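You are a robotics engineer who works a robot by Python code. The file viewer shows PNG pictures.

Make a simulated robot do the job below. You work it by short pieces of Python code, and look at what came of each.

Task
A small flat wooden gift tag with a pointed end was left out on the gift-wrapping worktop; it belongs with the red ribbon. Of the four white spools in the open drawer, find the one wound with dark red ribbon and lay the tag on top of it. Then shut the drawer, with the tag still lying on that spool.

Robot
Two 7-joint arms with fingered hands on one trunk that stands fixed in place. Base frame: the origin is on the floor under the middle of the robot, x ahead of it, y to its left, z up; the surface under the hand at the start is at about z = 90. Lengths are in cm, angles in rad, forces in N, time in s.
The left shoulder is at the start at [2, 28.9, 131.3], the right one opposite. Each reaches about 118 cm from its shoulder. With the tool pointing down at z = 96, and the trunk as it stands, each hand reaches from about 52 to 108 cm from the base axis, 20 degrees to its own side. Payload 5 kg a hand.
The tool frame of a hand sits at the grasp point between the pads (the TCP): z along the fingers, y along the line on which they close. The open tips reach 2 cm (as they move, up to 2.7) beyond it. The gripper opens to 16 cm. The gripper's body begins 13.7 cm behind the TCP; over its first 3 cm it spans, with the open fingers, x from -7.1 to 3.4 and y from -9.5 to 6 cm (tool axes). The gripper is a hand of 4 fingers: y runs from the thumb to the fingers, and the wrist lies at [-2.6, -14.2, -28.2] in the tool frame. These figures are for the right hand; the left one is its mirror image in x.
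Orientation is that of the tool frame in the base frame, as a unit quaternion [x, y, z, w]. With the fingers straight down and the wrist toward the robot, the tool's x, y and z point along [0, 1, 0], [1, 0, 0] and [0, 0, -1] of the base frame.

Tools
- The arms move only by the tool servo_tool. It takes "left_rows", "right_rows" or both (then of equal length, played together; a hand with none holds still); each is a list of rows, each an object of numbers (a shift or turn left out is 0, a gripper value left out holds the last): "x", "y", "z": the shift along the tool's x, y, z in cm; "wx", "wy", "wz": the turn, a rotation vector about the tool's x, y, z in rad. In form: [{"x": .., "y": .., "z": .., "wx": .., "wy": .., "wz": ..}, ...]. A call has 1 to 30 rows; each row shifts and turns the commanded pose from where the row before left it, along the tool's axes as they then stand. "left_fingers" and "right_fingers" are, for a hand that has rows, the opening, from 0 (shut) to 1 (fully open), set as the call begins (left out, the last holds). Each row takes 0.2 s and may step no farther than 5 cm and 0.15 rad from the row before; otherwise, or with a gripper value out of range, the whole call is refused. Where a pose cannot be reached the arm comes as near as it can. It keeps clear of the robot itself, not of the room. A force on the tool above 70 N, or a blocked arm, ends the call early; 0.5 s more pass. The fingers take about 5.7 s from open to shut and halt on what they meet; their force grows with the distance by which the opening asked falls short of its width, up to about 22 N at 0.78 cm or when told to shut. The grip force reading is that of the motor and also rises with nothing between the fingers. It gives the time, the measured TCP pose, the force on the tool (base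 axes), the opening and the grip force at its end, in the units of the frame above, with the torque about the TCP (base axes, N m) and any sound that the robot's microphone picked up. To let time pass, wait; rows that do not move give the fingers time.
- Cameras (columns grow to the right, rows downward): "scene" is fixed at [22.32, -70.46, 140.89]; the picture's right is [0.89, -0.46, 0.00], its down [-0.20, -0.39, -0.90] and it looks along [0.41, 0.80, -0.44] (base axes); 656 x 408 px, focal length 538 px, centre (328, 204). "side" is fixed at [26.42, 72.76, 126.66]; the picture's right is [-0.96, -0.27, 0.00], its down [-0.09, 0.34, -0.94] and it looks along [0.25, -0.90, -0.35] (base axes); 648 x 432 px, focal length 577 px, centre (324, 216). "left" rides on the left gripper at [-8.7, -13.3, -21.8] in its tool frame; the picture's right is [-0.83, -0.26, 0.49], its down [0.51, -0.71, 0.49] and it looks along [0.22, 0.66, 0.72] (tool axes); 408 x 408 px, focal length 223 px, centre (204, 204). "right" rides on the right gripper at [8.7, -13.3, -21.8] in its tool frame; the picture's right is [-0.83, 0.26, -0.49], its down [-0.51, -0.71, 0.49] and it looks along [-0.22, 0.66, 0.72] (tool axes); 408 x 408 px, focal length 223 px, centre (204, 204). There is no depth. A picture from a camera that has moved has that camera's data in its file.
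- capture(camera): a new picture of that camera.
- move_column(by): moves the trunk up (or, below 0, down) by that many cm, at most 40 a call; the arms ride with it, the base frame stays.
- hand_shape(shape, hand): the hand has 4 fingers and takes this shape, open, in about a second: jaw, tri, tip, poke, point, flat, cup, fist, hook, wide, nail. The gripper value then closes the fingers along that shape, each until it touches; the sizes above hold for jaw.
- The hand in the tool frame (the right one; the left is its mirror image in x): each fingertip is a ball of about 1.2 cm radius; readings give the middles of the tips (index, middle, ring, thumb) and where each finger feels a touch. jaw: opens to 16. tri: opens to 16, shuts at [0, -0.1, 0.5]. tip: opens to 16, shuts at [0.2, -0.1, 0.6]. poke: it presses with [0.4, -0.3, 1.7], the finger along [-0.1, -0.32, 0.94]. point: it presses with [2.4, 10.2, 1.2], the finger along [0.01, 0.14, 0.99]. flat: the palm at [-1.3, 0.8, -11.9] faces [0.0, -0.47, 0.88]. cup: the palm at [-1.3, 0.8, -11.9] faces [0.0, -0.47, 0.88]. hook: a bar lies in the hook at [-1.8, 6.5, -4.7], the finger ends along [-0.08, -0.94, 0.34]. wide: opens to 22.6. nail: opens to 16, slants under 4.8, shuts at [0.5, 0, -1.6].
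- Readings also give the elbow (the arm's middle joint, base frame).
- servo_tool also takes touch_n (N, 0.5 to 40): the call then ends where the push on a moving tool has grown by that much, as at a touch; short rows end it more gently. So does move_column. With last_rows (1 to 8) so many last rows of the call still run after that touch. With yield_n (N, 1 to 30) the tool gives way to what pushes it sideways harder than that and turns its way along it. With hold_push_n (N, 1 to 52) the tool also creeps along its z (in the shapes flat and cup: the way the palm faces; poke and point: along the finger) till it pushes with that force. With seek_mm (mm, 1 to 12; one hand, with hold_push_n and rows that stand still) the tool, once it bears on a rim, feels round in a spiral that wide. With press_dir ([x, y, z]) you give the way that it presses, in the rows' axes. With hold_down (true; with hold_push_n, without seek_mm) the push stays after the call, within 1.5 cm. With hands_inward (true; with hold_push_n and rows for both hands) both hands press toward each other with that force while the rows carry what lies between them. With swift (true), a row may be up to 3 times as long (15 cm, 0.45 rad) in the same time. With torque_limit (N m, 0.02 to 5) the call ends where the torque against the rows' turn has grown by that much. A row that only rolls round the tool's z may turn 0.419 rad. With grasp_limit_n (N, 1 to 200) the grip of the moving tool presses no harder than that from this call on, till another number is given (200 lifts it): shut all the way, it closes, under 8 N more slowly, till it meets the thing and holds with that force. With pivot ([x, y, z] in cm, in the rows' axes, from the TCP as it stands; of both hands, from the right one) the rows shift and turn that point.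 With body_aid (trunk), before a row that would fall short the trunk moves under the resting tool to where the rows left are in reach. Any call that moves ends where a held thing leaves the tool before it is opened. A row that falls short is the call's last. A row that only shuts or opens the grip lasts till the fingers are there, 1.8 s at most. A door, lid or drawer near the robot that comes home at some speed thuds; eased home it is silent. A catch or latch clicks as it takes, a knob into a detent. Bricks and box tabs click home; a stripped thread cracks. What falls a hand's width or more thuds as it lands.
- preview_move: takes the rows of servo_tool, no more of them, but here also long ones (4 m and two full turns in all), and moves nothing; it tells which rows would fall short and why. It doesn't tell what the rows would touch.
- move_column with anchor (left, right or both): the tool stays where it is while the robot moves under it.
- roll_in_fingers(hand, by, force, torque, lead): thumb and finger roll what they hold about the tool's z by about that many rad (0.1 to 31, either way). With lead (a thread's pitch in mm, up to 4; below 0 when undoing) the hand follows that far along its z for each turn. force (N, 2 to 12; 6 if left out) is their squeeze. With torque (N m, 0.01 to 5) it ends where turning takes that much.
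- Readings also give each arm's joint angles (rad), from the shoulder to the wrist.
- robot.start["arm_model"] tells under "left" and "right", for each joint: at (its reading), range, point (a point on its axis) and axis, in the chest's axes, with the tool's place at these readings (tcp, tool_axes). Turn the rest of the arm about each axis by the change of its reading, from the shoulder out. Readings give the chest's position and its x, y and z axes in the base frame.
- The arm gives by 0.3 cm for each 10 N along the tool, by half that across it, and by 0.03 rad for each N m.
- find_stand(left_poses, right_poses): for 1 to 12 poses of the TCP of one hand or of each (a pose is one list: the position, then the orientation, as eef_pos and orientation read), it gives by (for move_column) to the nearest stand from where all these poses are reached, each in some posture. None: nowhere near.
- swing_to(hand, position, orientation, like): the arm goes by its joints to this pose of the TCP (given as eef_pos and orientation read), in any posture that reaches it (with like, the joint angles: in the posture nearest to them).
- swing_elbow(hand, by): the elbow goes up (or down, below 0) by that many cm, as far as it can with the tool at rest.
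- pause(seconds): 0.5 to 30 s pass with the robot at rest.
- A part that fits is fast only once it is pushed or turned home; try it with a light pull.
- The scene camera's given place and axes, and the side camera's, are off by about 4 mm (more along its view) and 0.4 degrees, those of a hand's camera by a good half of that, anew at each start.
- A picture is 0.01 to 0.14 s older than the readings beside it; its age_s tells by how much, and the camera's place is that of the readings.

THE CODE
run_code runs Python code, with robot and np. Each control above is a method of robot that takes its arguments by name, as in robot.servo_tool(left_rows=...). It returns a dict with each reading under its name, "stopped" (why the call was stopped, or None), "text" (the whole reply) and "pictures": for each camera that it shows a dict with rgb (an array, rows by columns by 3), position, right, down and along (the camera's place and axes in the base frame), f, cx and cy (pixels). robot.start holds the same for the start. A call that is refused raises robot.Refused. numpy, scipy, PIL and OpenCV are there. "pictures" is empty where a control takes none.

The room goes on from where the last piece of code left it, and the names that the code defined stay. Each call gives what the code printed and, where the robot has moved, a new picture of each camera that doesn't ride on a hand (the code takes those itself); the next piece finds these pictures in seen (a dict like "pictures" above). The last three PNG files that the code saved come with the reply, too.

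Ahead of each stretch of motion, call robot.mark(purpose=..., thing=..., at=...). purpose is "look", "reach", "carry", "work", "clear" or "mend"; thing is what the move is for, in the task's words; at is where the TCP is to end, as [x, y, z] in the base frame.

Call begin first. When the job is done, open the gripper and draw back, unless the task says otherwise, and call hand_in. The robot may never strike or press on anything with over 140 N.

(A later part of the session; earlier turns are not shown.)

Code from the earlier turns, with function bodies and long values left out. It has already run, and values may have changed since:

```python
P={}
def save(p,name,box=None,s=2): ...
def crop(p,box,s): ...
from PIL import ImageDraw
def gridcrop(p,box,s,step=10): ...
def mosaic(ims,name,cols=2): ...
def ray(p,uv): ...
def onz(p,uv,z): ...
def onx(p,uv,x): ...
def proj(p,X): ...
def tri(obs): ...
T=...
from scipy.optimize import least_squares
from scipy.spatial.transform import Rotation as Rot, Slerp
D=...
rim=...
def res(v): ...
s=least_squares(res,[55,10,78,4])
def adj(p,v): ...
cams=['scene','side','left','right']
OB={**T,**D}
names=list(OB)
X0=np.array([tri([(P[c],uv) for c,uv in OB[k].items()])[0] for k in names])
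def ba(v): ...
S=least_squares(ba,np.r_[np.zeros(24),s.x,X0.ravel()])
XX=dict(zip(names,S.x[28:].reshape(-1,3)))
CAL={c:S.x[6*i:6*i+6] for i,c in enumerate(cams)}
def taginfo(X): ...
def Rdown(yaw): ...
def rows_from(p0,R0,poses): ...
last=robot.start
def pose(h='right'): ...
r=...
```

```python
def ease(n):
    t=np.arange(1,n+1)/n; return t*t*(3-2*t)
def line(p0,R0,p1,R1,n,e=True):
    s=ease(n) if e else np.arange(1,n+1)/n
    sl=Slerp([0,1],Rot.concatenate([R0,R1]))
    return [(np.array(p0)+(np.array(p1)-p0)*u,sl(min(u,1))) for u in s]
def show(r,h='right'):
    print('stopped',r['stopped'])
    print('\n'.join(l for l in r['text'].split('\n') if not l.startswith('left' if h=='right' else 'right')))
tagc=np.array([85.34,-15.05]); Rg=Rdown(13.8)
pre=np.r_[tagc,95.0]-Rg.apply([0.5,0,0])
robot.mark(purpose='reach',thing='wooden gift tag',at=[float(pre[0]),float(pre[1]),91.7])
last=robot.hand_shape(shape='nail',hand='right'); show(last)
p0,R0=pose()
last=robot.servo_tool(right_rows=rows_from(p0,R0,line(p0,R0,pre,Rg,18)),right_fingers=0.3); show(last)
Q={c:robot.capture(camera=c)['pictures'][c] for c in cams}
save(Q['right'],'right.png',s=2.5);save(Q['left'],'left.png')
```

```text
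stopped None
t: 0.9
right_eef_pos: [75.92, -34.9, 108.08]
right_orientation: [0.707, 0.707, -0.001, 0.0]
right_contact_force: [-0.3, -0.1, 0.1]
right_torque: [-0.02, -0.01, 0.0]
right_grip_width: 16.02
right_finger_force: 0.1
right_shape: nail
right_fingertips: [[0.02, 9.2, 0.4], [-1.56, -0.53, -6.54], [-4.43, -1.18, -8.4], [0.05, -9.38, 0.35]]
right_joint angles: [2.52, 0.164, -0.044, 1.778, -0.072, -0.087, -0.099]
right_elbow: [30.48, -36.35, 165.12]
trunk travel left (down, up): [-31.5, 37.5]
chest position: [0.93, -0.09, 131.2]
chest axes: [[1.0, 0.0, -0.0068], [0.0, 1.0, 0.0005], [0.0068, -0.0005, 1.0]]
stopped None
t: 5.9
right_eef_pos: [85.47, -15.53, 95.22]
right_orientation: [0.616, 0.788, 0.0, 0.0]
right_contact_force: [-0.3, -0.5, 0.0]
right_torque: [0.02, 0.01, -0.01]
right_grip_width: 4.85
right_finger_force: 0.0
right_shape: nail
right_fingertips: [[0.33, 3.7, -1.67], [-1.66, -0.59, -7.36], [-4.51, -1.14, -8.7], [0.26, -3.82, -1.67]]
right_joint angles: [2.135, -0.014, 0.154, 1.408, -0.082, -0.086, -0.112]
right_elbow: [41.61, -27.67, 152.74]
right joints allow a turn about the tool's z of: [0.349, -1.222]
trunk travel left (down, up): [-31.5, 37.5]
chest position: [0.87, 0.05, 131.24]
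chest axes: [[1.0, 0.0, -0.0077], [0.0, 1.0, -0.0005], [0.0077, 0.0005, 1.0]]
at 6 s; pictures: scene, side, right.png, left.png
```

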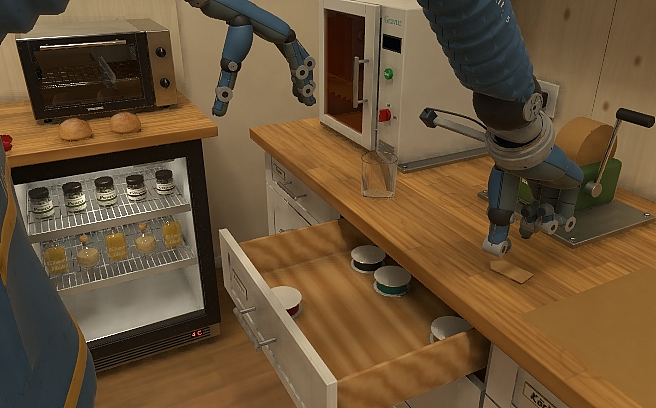

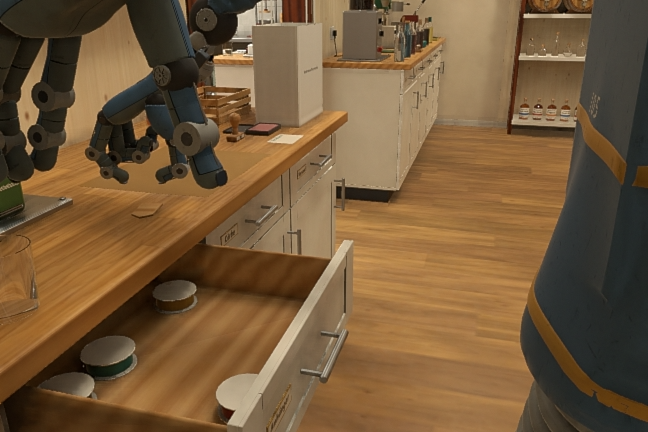

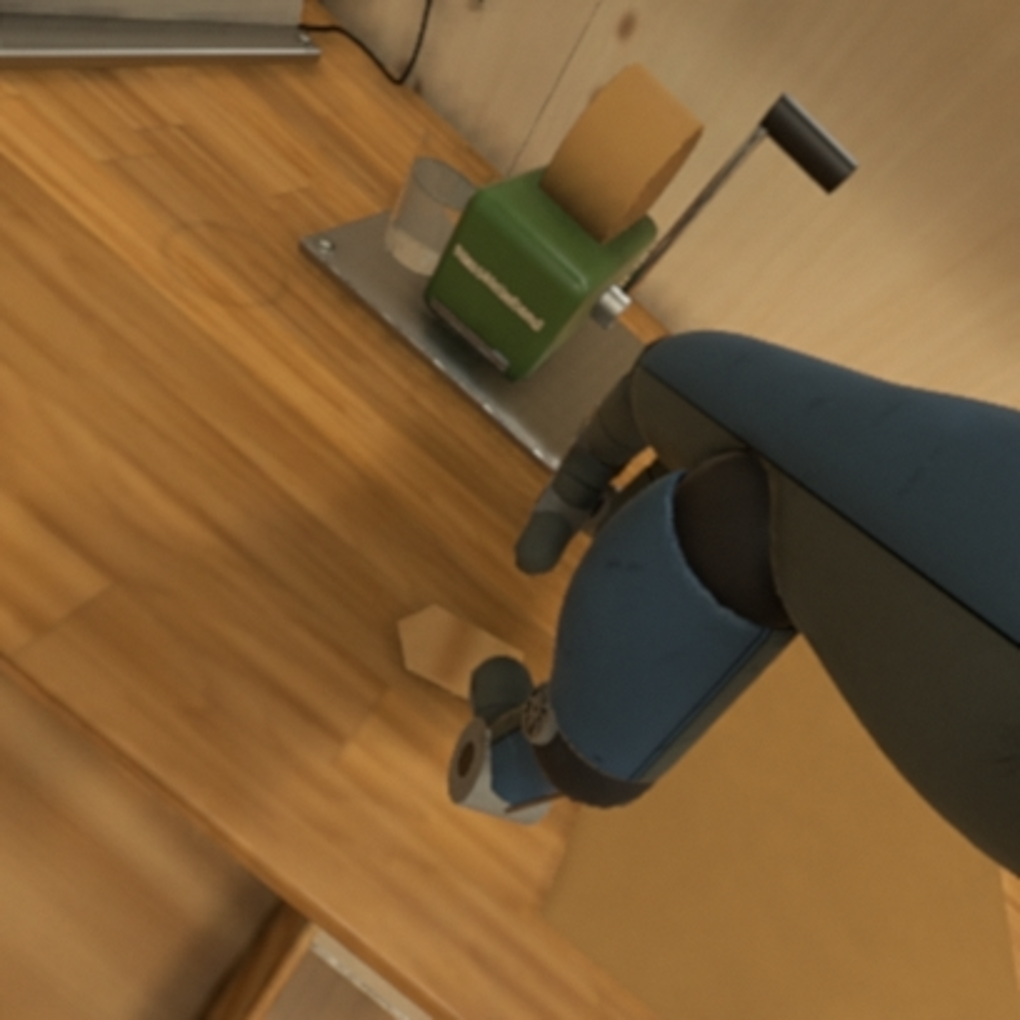

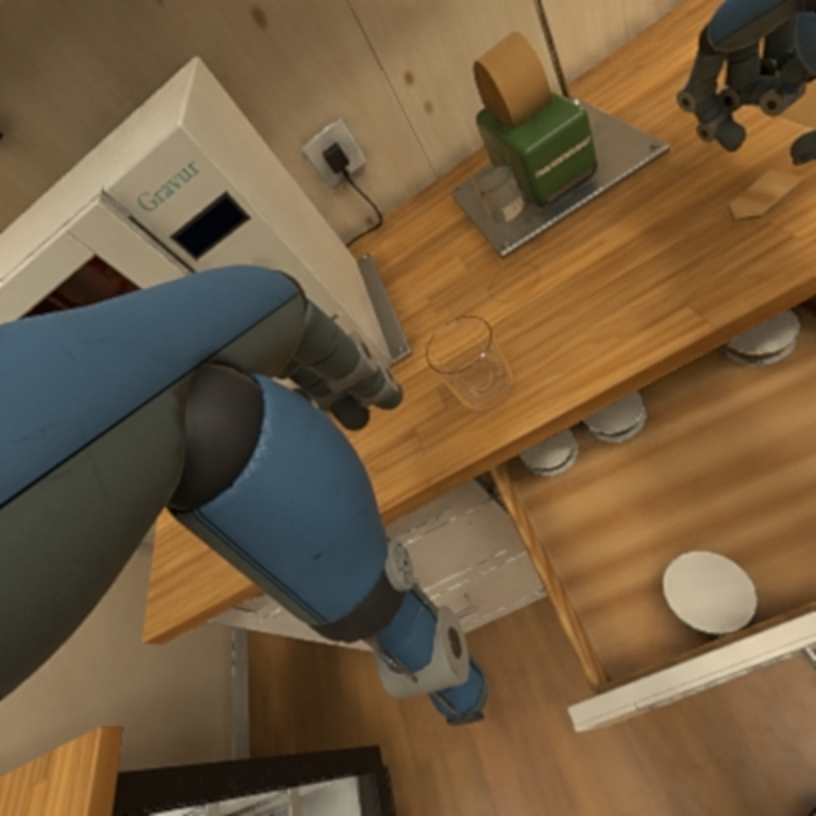

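```python
def tips(h='right'):
    p,R=pose(h); return p+R.apply(np.array(last[h+'_fingertips']))
def over(p,box,s,pts,balls=[]):
    im=gridcrop(p,box,s); d=ImageDraw.Draw(im)
    for X in pts:
        u=(proj(p,X)-box[:2])*s; d.ellipse([u[0]-2,u[1]-2,u[0]+2,u[1]+2],fill=(255,0,0))
    for X in balls:
        u=(proj(p,X)-box[:2])*s; rr=1.2*p['f']/((X-p['position'])@p['along'])*s
        d.ellipse([u[0]-rr,u[1]-rr,u[0]+rr,u[1]+rr],outline=(0,255,0))
    return im
QC={c:adj(Q[c],CAL[c]) for c in cams}
tp=[XX[k] for k in T]; tb=tips()[[0,3]]; print(tb,tb.mean(0))
mosaic([over(QC['right'],(145,195,245,295),6,tp,tb),over(QC['scene'],(475,215,550,290),8,tp,tb),over(QC['side'],(100,150,190,230),6.6,tp,tb),over(QC['left'],(338,45,408,115),8.5,tp,tb)],'chk.png')
```

```text
[[ 88.98 -14.32  96.89]
 [ 81.7  -16.2   96.89]] [ 85.34 -15.26  96.89]
at 6 s; pictures: chk.png
```

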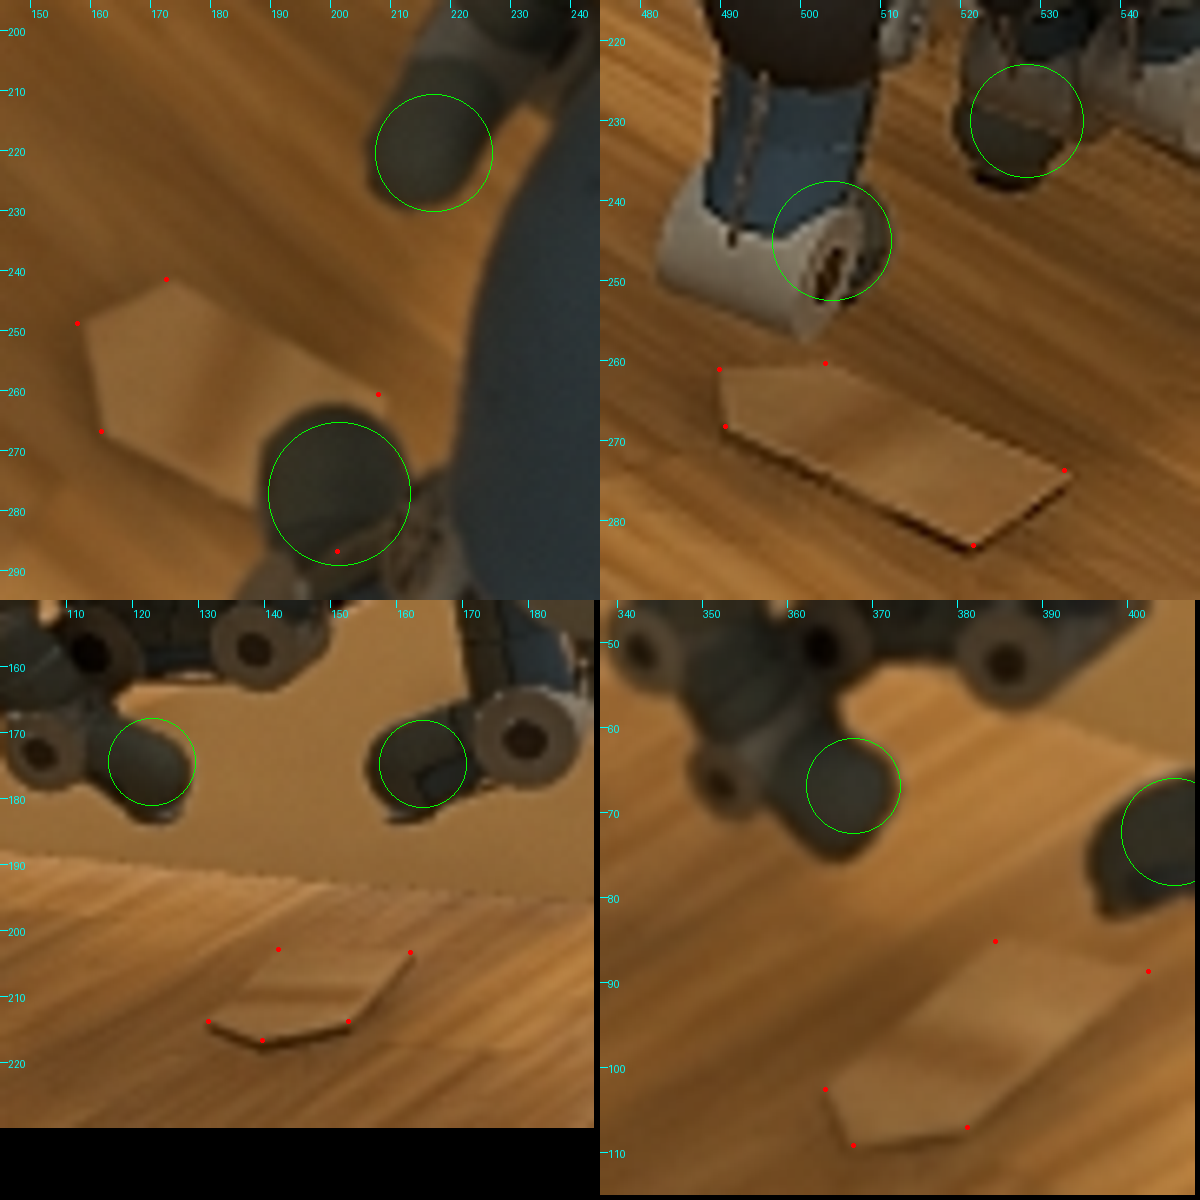

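```python
p0,R0=pose()
g=np.array([85.45,-15.55,90.4])
robot.mark(purpose='reach',thing='wooden gift tag',at=[85.45,-15.55,89.8])
last=robot.servo_tool(right_rows=rows_from(p0,R0,line(p0,R0,g,Rg,9)),touch_n=4); show(last)
def snap():
    global Q,QC
    Q={c:robot.capture(camera=c)['pictures'][c] for c in cams}
    QC={c:adj(Q[c],CAL[c]) for c in cams}
snap()
mosaic([over(QC['right'],(160,195,260,295),6,[]),over(QC['scene'],(470,230,545,305),8,[]),over(QC['side'],(100,160,190,240),6.6,[]),over(QC['left'],(338,55,408,125),8.5,[])],'chk.png')
```

```text
stopped None
t: 8.5
right_eef_pos: [85.33, -15.36, 90.49]
right_orientation: [0.616, 0.788, -0.001, -0.001]
right_contact_force: [-0.1, 0.9, 0.4]
right_torque: [0.0, -0.02, 0.0]
right_grip_width: 4.85
right_finger_force: 0.1
right_shape: nail
right_fingertips: [[0.33, 3.7, -1.67], [-1.66, -0.59, -7.36], [-4.51, -1.14, -8.7], [0.26, -3.82, -1.67]]
right_joint angles: [2.056, -0.019, 0.148, 1.384, -0.084, -0.033, -0.115]
right_elbow: [43.21, -27.53, 149.16]
right joints allow a turn about the tool's z of: [0.349, -1.222]
trunk travel left (down, up): [-31.5, 37.5]
chest position: [0.89, 0.05, 131.23]
chest axes: [[1.0, 0.0, -0.0078], [0.0, 1.0, -0.0006], [0.0078, 0.0006, 1.0]]
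at 9 s; pictures: scene, side, chk.png
```

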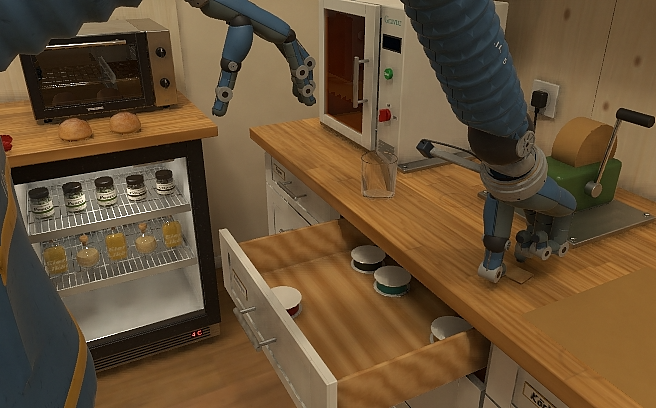

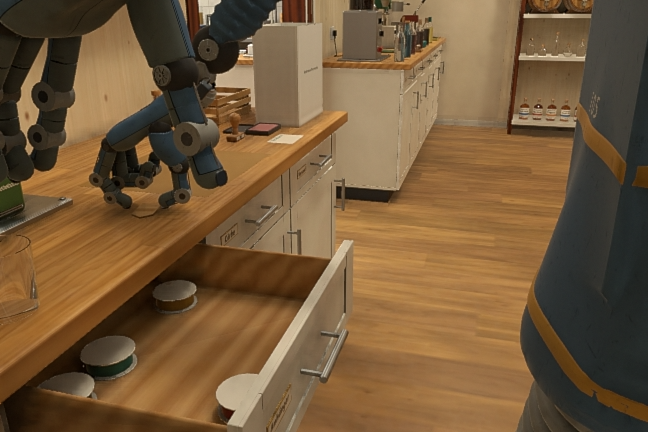

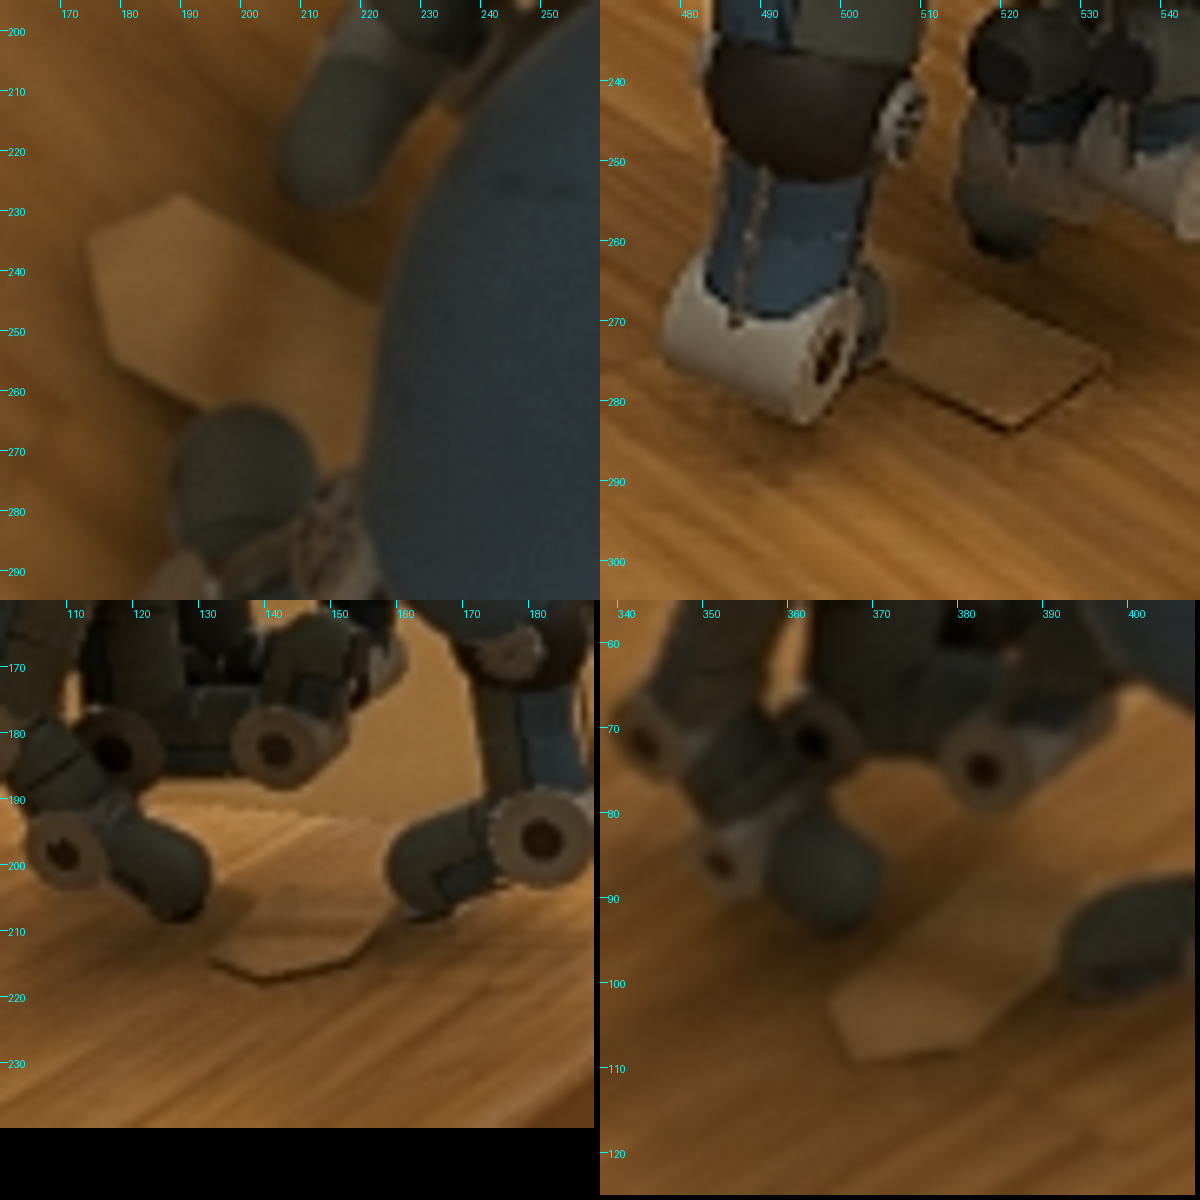

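```python
Z=dict(x=0,y=0,z=0)
last=robot.servo_tool(right_rows=[Z]*5,hold_push_n=3); show(last)
if last['right_contact_force'][2]>1.5:
    last=robot.servo_tool(right_rows=[Z]*6,right_fingers=0,grasp_limit_n=5,hold_push_n=3); show(last)
snap()
mosaic([over(QC['right'],(160,195,260,295),6,[]),over(QC['scene'],(470,230,545,305),8,[]),over(QC['side'],(100,160,190,240),6.6,[]),over(QC['left'],(338,55,408,125),8.5,[])],'chk.png')
```

```text
stopped None
t: 10.1
right_eef_pos: [85.33, -15.25, 89.76]
right_orientation: [0.62, 0.785, 0.0, 0.0]
right_contact_force: [0.0, 0.1, 0.8]
right_mean force: [-0.11, 0.07, 0.16]
right_torque: [0.01, -0.06, 0.03]
right_grip_width: 4.85
right_finger_force: 0.1
right_shape: nail
right_fingertips: [[0.46, 3.7, -1.46], [-1.66, -0.59, -7.36], [-4.51, -1.14, -8.7], [0.26, -3.82, -1.67]]
right_touch: [[1.05, 3.13, -0.23], -, -, -]
right_joint angles: [2.046, -0.028, 0.14, 1.379, -0.077, -0.026, -0.106]
right_elbow: [43.44, -27.01, 148.75]
right joints allow a turn about the tool's z of: [0.349, -1.222]
trunk travel left (down, up): [-31.5, 37.5]
chest position: [0.88, 0.06, 131.24]
chest axes: [[1.0, 0.0, -0.0078], [0.0, 1.0, -0.0006], [0.0078, 0.0006, 1.0]]
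at 10 s; pictures: scene, side, chk.png
```

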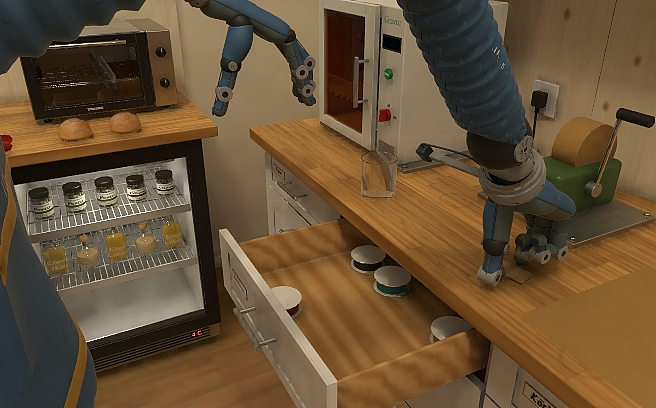

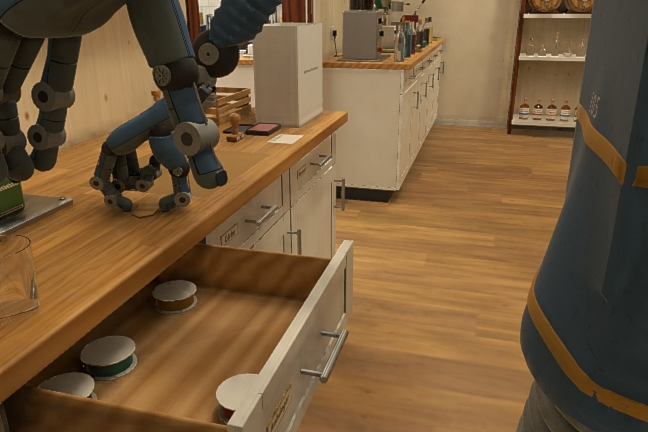

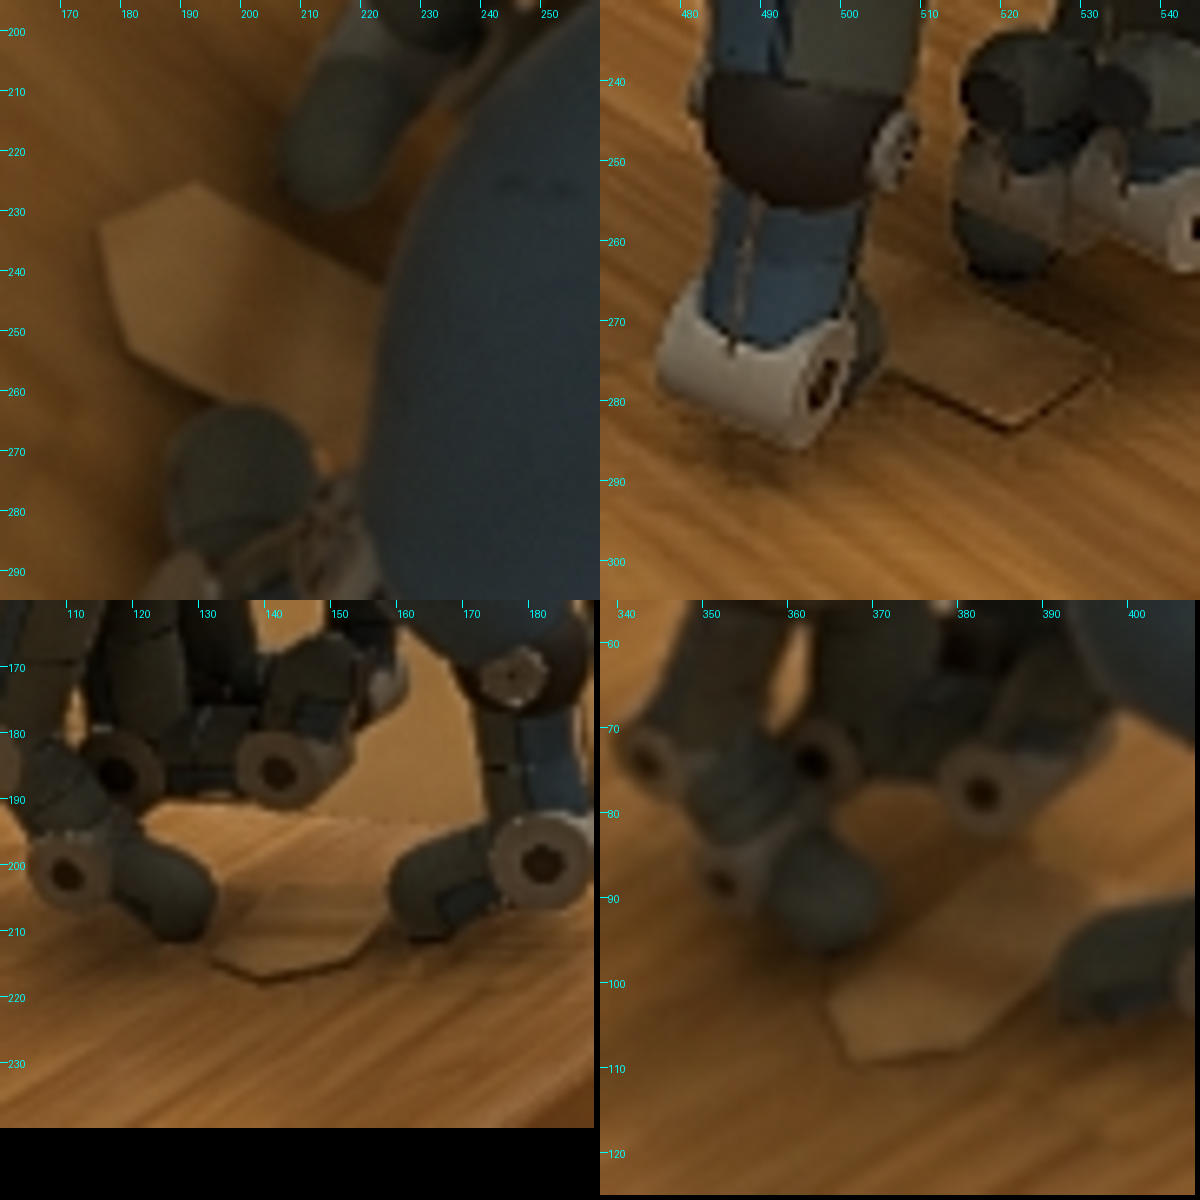

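```python
last=robot.servo_tool(right_rows=[Z]*4,hold_push_n=3); show(last)
if max(last['right_contact_force'][2],last['right_mean force'][2])>1.5:
    last=robot.servo_tool(right_rows=[Z]*6,right_fingers=0,grasp_limit_n=5,hold_push_n=3); show(last)
snap()
mosaic([over(QC['right'],(160,195,260,295),6,[]),over(QC['scene'],(470,230,545,305),8,[]),over(QC['side'],(100,160,190,240),6.6,[]),over(QC['left'],(338,55,408,125),8.5,[])],'chk.png')
```

```text
stopped None
t: 11.1
right_eef_pos: [85.35, -15.23, 89.75]
right_orientation: [0.619, 0.786, 0.001, 0.0]
right_contact_force: [-0.1, 0.1, 2.4]
right_mean force: [-0.02, -0.13, 2.83]
right_torque: [0.05, -0.05, 0.01]
right_grip_width: 4.85
right_finger_force: 0.0
right_shape: nail
right_fingertips: [[0.36, 3.6, -1.47], [-1.66, -0.59, -7.36], [-4.51, -1.14, -8.7], [0.26, -3.82, -1.67]]
right_touch: [[1.0, 3.07, -0.28], -, -, -]
right_joint angles: [2.046, -0.026, 0.141, 1.381, -0.079, -0.023, -0.108]
right_elbow: [43.44, -27.01, 148.75]
right joints allow a turn about the tool's z of: [0.349, -1.222]
trunk travel left (down, up): [-31.5, 37.5]
chest position: [0.85, 0.06, 131.24]
chest axes: [[1.0, 0.0, -0.0075], [0.0, 1.0, -0.0006], [0.0075, 0.0006, 1.0]]
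stopped None
t: 13.5
right_eef_pos: [85.33, -15.26, 89.72]
right_orientation: [0.618, 0.786, -0.001, 0.0]
right_contact_force: [-0.1, -0.9, 3.3]
right_mean force: [0.46, -0.41, 2.66]
right_torque: [0.0, -0.01, -0.06]
right_grip_width: 3.21
right_finger_force: 5.3
right_shape: nail
right_fingertips: [[0.46, 2.81, -1.53], [-1.58, -0.48, -8.89], [-4.54, -0.81, -10.11], [0.31, -3.09, -1.77]]
right_touch: [[0.18, 1.99, -0.48], -, -, [-0.18, -2.03, -0.49]]
right_joint angles: [2.044, -0.028, 0.141, 1.379, -0.079, -0.026, -0.106]
right_elbow: [43.48, -27.23, 148.59]
right joints allow a turn about the tool's z of: [0.349, -1.222]
trunk travel left (down, up): [-31.5, 37.5]
chest position: [0.85, 0.05, 131.24]
chest axes: [[1.0, 0.0, -0.0076], [0.0, 1.0, -0.0006], [0.0076, 0.0006, 1.0]]
at 14 s; pictures: scene, side, chk.png
```

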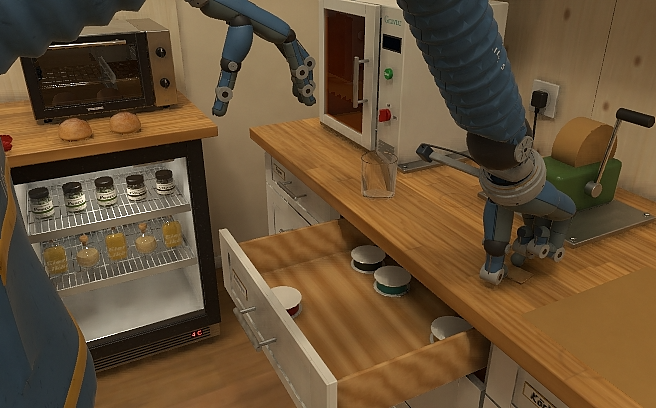

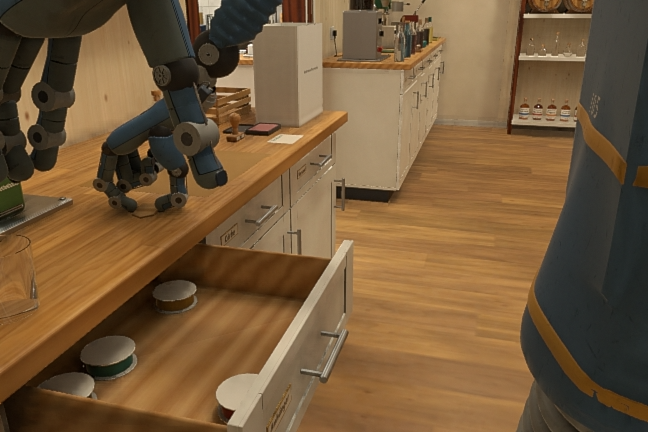

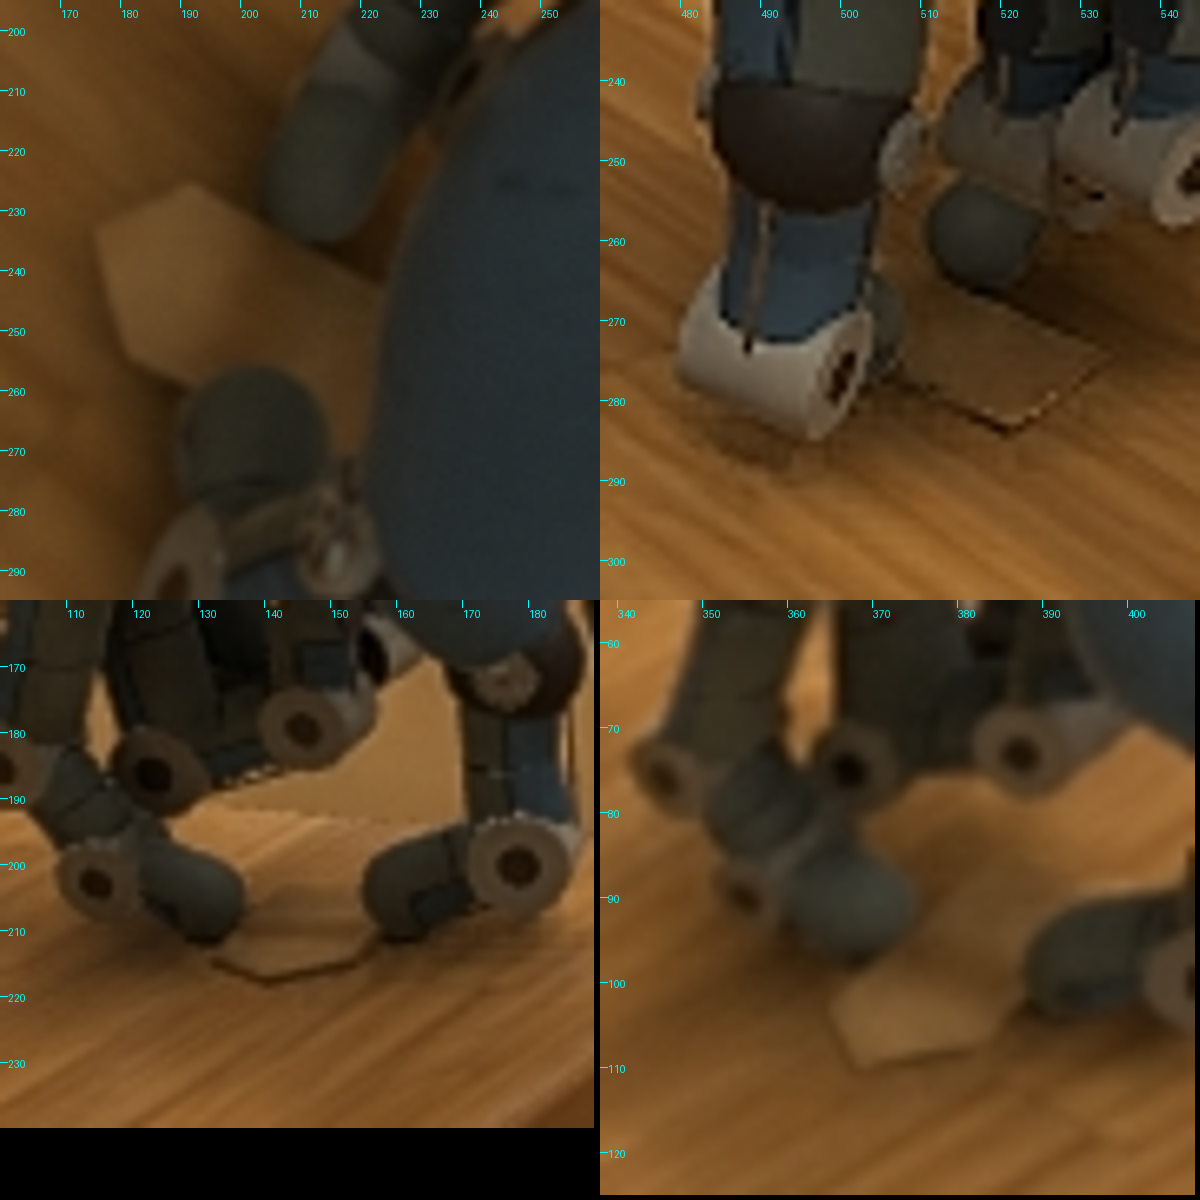

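```python
grasp=last; Qg=QC
robot.mark(purpose='carry',thing='wooden gift tag',at=[55.0,13.0,76.7])
last=robot.servo_tool(right_rows=[dict(z=-0.8)]*6); show(last)
snap()
mosaic([over(QC['right'],(160,195,260,295),6,[]),over(QC['scene'],(475,210,550,285),8,[]),over(QC['side'],(100,145,190,225),6.6,[]),over(QC['left'],(338,45,408,115),8.5,[])],'chk.png')
```

```text
stopped None
t: 15.2
right_eef_pos: [85.25, -15.33, 94.44]
right_orientation: [0.618, 0.786, -0.001, 0.0]
right_contact_force: [-1.3, 0.1, -0.6]
right_torque: [0.0, -0.02, 0.02]
right_grip_width: 3.16
right_finger_force: 4.8
right_shape: nail
right_fingertips: [[0.46, 2.81, -1.53], [-1.66, -0.43, -8.94], [-4.54, -0.81, -10.11], [0.31, -3.02, -1.83]]
right_touch: [[-0.2, 2.02, -0.43], -, -, [-0.3, -2.0, -0.53]]
right_joint angles: [2.124, -0.024, 0.145, 1.408, -0.075, -0.075, -0.103]
right_elbow: [41.93, -27.31, 151.92]
right joints allow a turn about the tool's z of: [0.349, -1.222]
trunk travel left (down, up): [-31.5, 37.5]
chest position: [0.85, 0.06, 131.24]
chest axes: [[1.0, 0.0, -0.0076], [0.0, 1.0, -0.0006], [0.0076, 0.0006, 1.0]]
at 15 s; pictures: scene, side, chk.png
```

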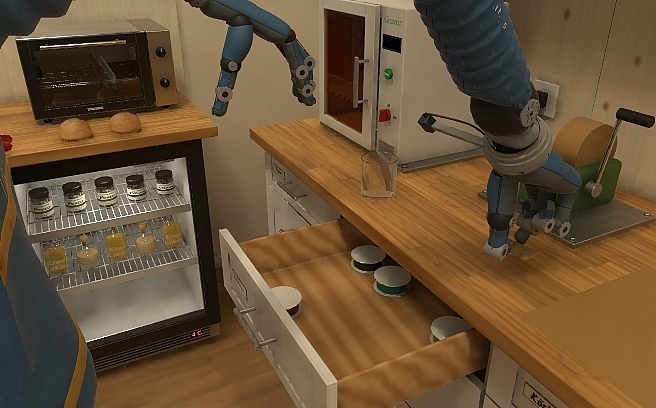

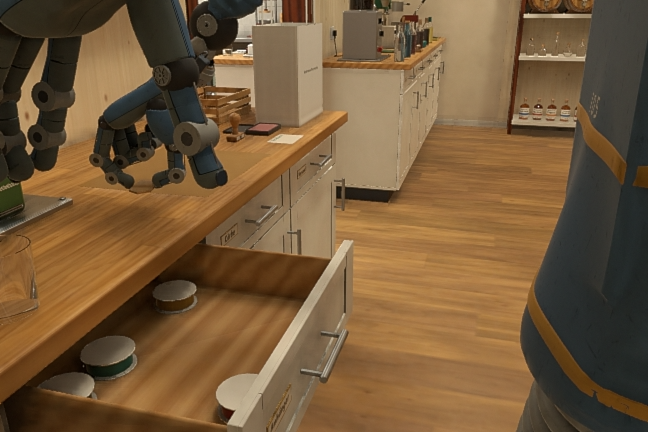

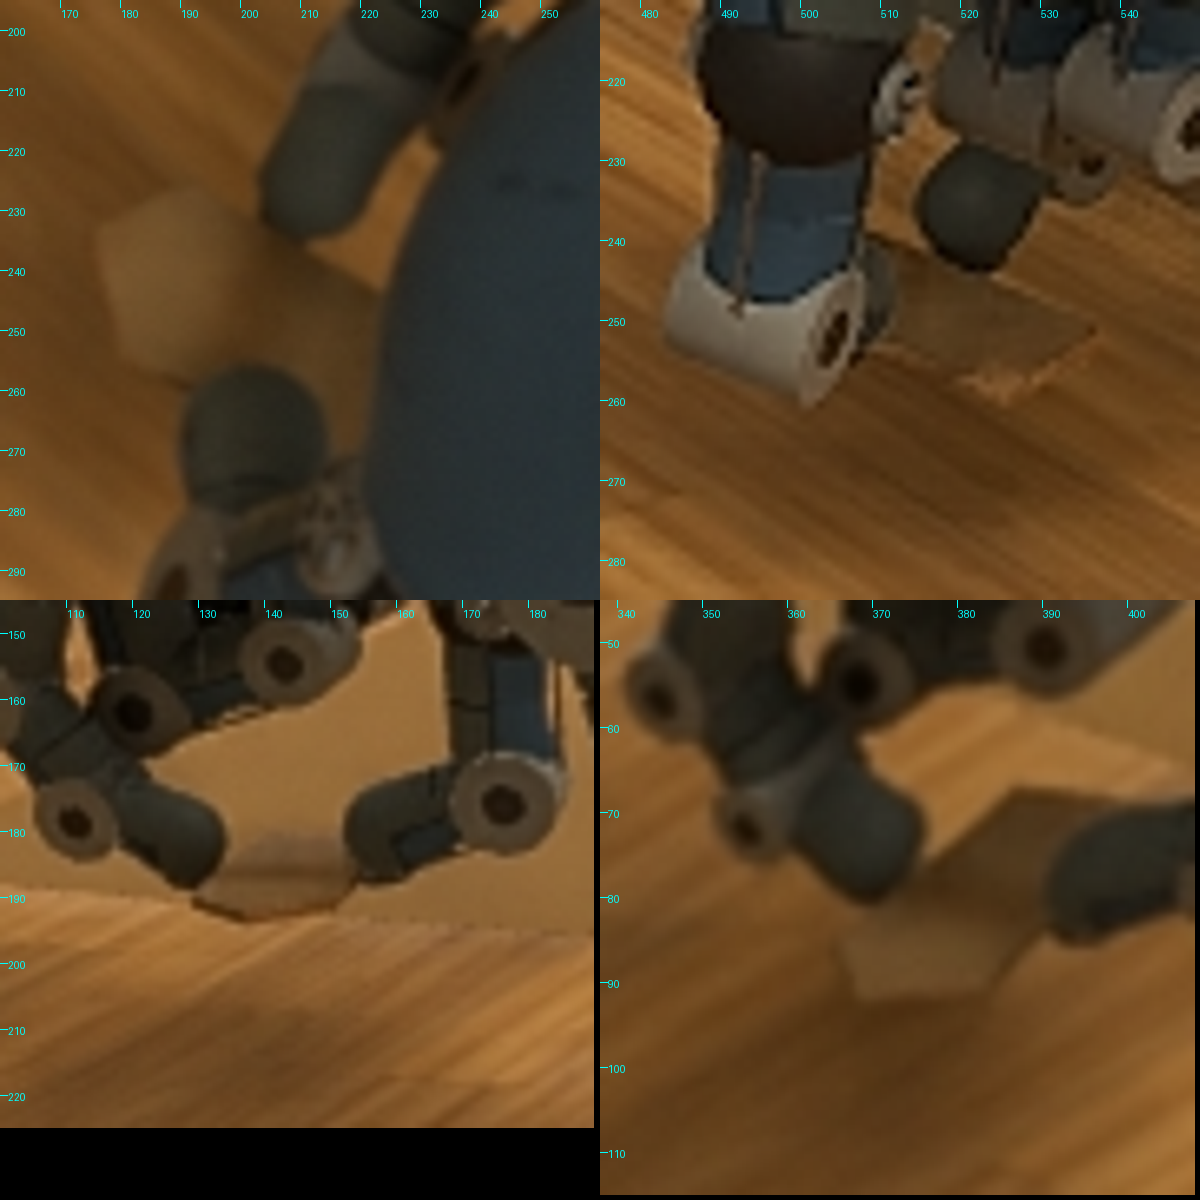

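```python
def bez(ctrl,R0,R1,n,s=None):
    from scipy.special import comb
    ctrl=np.array(ctrl,float);k=len(ctrl)-1
    uu=np.linspace(0,1,400); C=sum(comb(k,i)*np.outer(uu**i*(1-uu)**(k-i),ctrl[i]) for i in range(k+1))
    L=np.r_[0,np.cumsum(np.linalg.norm(np.diff(C,axis=0),axis=1))];L/=L[-1]
    sl=Slerp([0,1],Rot.concatenate([R0,R1]))
    if s is None: s=ease(n)
    return [(np.array([np.interp(u,L,C[:,j]) for j in range(3)]),sl(min(u,1))) for u in s]
p0,R0=pose(); Rp=Rdown(88)
path=bez([p0,[72,-4,98],[55.2,13,98],[55.2,13,86]],R0,Rp,26)
for q,R in path[::3]: print(q,np.degrees(np.arctan2(*R.apply([0,1,0])[[1,0]])).round(0))
rows=rows_from(p0,R0,path)
pv=robot.preview_move(right_rows=rows);print(pv['text'])
if 'every row is in reach' in pv['text']:
    last=robot.servo_tool(right_rows=rows); show(last)
    snap(); save(Q['right'],'right.png',s=2.5);save(Q['left'],'left.png')
```

```text
[ 85.1  -15.2   94.48] 14.0
[ 83.05 -13.43  94.99] 18.0
[79.13 -9.93 95.77] 27.0
[73.97 -5.2  96.39] 38.0
[68.24  0.21 96.42] 51.0
[62.63  5.64 95.41] 63.0
[58.   10.2  92.85] 75.0
[55.57 12.62 88.89] 83.0
[55.2 13.  86.2] 88.0
every row is in reach
right fingertips at the last pose, as now bent (base frame): [[54.9, 15.8, 87.5], [56.9, 12.5, 94.9], [59.8, 12.0, 96.1], [54.9, 10.0, 87.8]]
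stopped None
t: 20.8
right_eef_pos: [55.29, 13.06, 86.07]
right_orientation: [0.02, 1.0, 0.002, 0.001]
right_contact_force: [-1.1, 0.1, -0.4]
right_torque: [0.01, -0.01, 0.01]
right_grip_width: 3.16
right_finger_force: 5.2
right_shape: nail
right_fingertips: [[0.46, 2.81, -1.53], [-1.66, -0.43, -8.94], [-4.54, -0.81, -10.11], [0.31, -3.02, -1.83]]
right_touch: [[-0.17, 1.99, -0.41], -, -, [-0.27, -2.06, -0.48]]
right_joint angles: [1.869, 0.094, 0.778, 1.66, -0.616, -0.215, -0.798]
right_elbow: [45.44, -30.9, 142.04]
right joints allow a turn about the tool's z of: [2.443, -1.92]
trunk travel left (down, up): [-31.5, 37.5]
chest position: [0.93, 0.22, 131.14]
chest axes: [[1.0, 0.0, -0.007], [0.0, 1.0, -0.0015], [0.007, 0.0015, 1.0]]
at 21 s; pictures: scene, side, right.png, left.png
```

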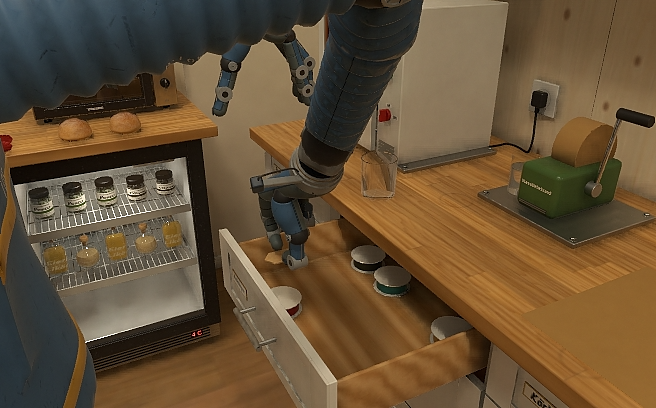

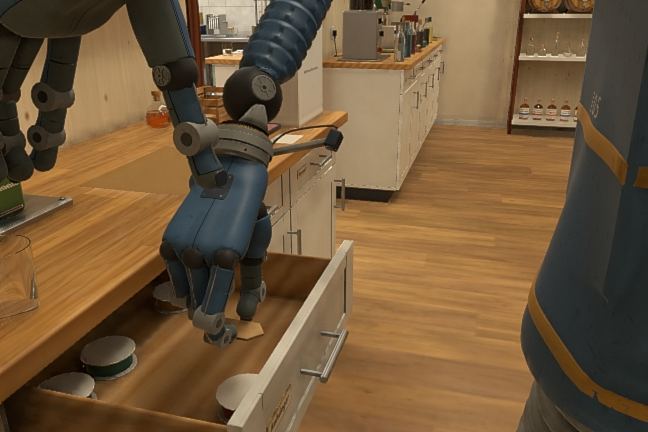

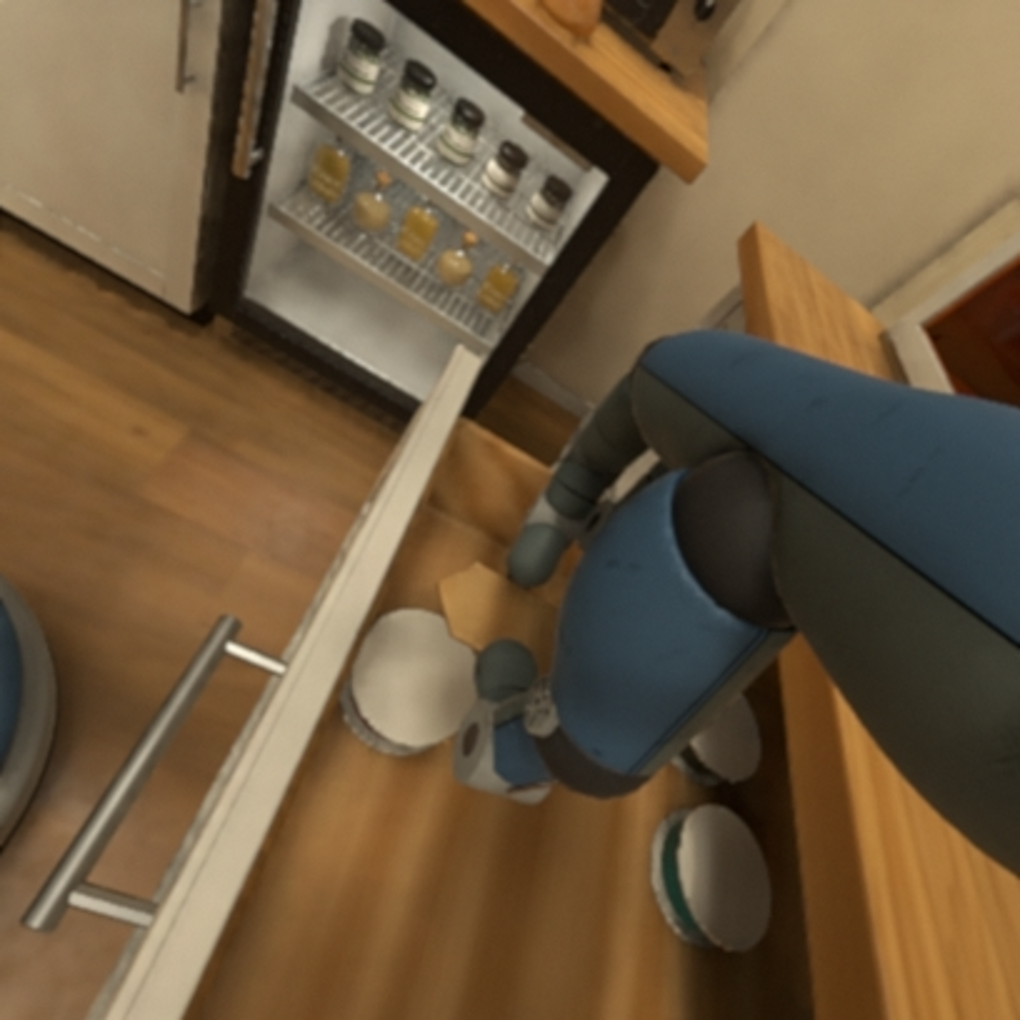

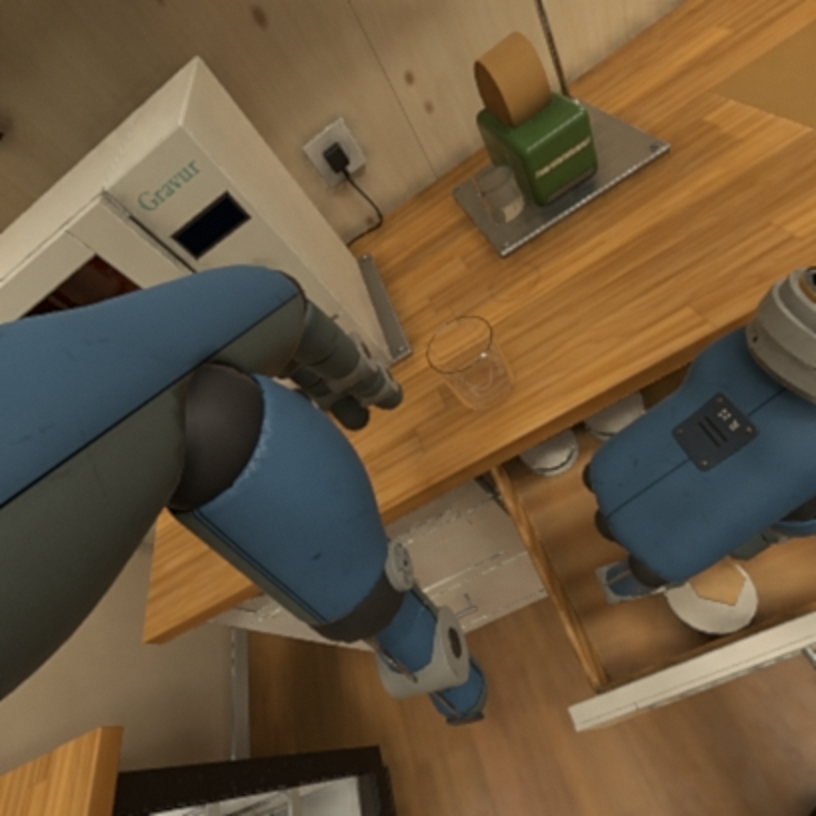

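```python
sp=S.x[24:28]
circ=[np.r_[sp[0]+sp[3]*np.cos(a),sp[1]+sp[3]*np.sin(a),sp[2]] for a in np.linspace(0,6.28,25)]
pg,Rgg=np.array(grasp['right_eef_pos']),Rot.from_quat(grasp['right_orientation'])
tl=Rgg.inv().apply(np.array(tp)-pg); print(tl)
p0,R0=pose(); tw=list(p0+R0.apply(tl))
mosaic([over(QC['right'],(125,215,225,315),6,circ+tw),over(QC['scene'],(250,240,330,320),7.5,circ+tw),over(QC['side'],(190,310,295,415),5.7,circ+tw),over(QC['left'],(320,260,390,330),8.5,circ+tw)],'chk.png')
```

```text
[[ 4.16  0.03 -0.59]
 [ 2.73 -1.88 -0.6 ]
 [-3.19 -1.82 -0.53]
 [-3.03  1.97 -0.66]
 [ 2.76  2.01 -0.59]]
at 21 s; pictures: chk.png
```

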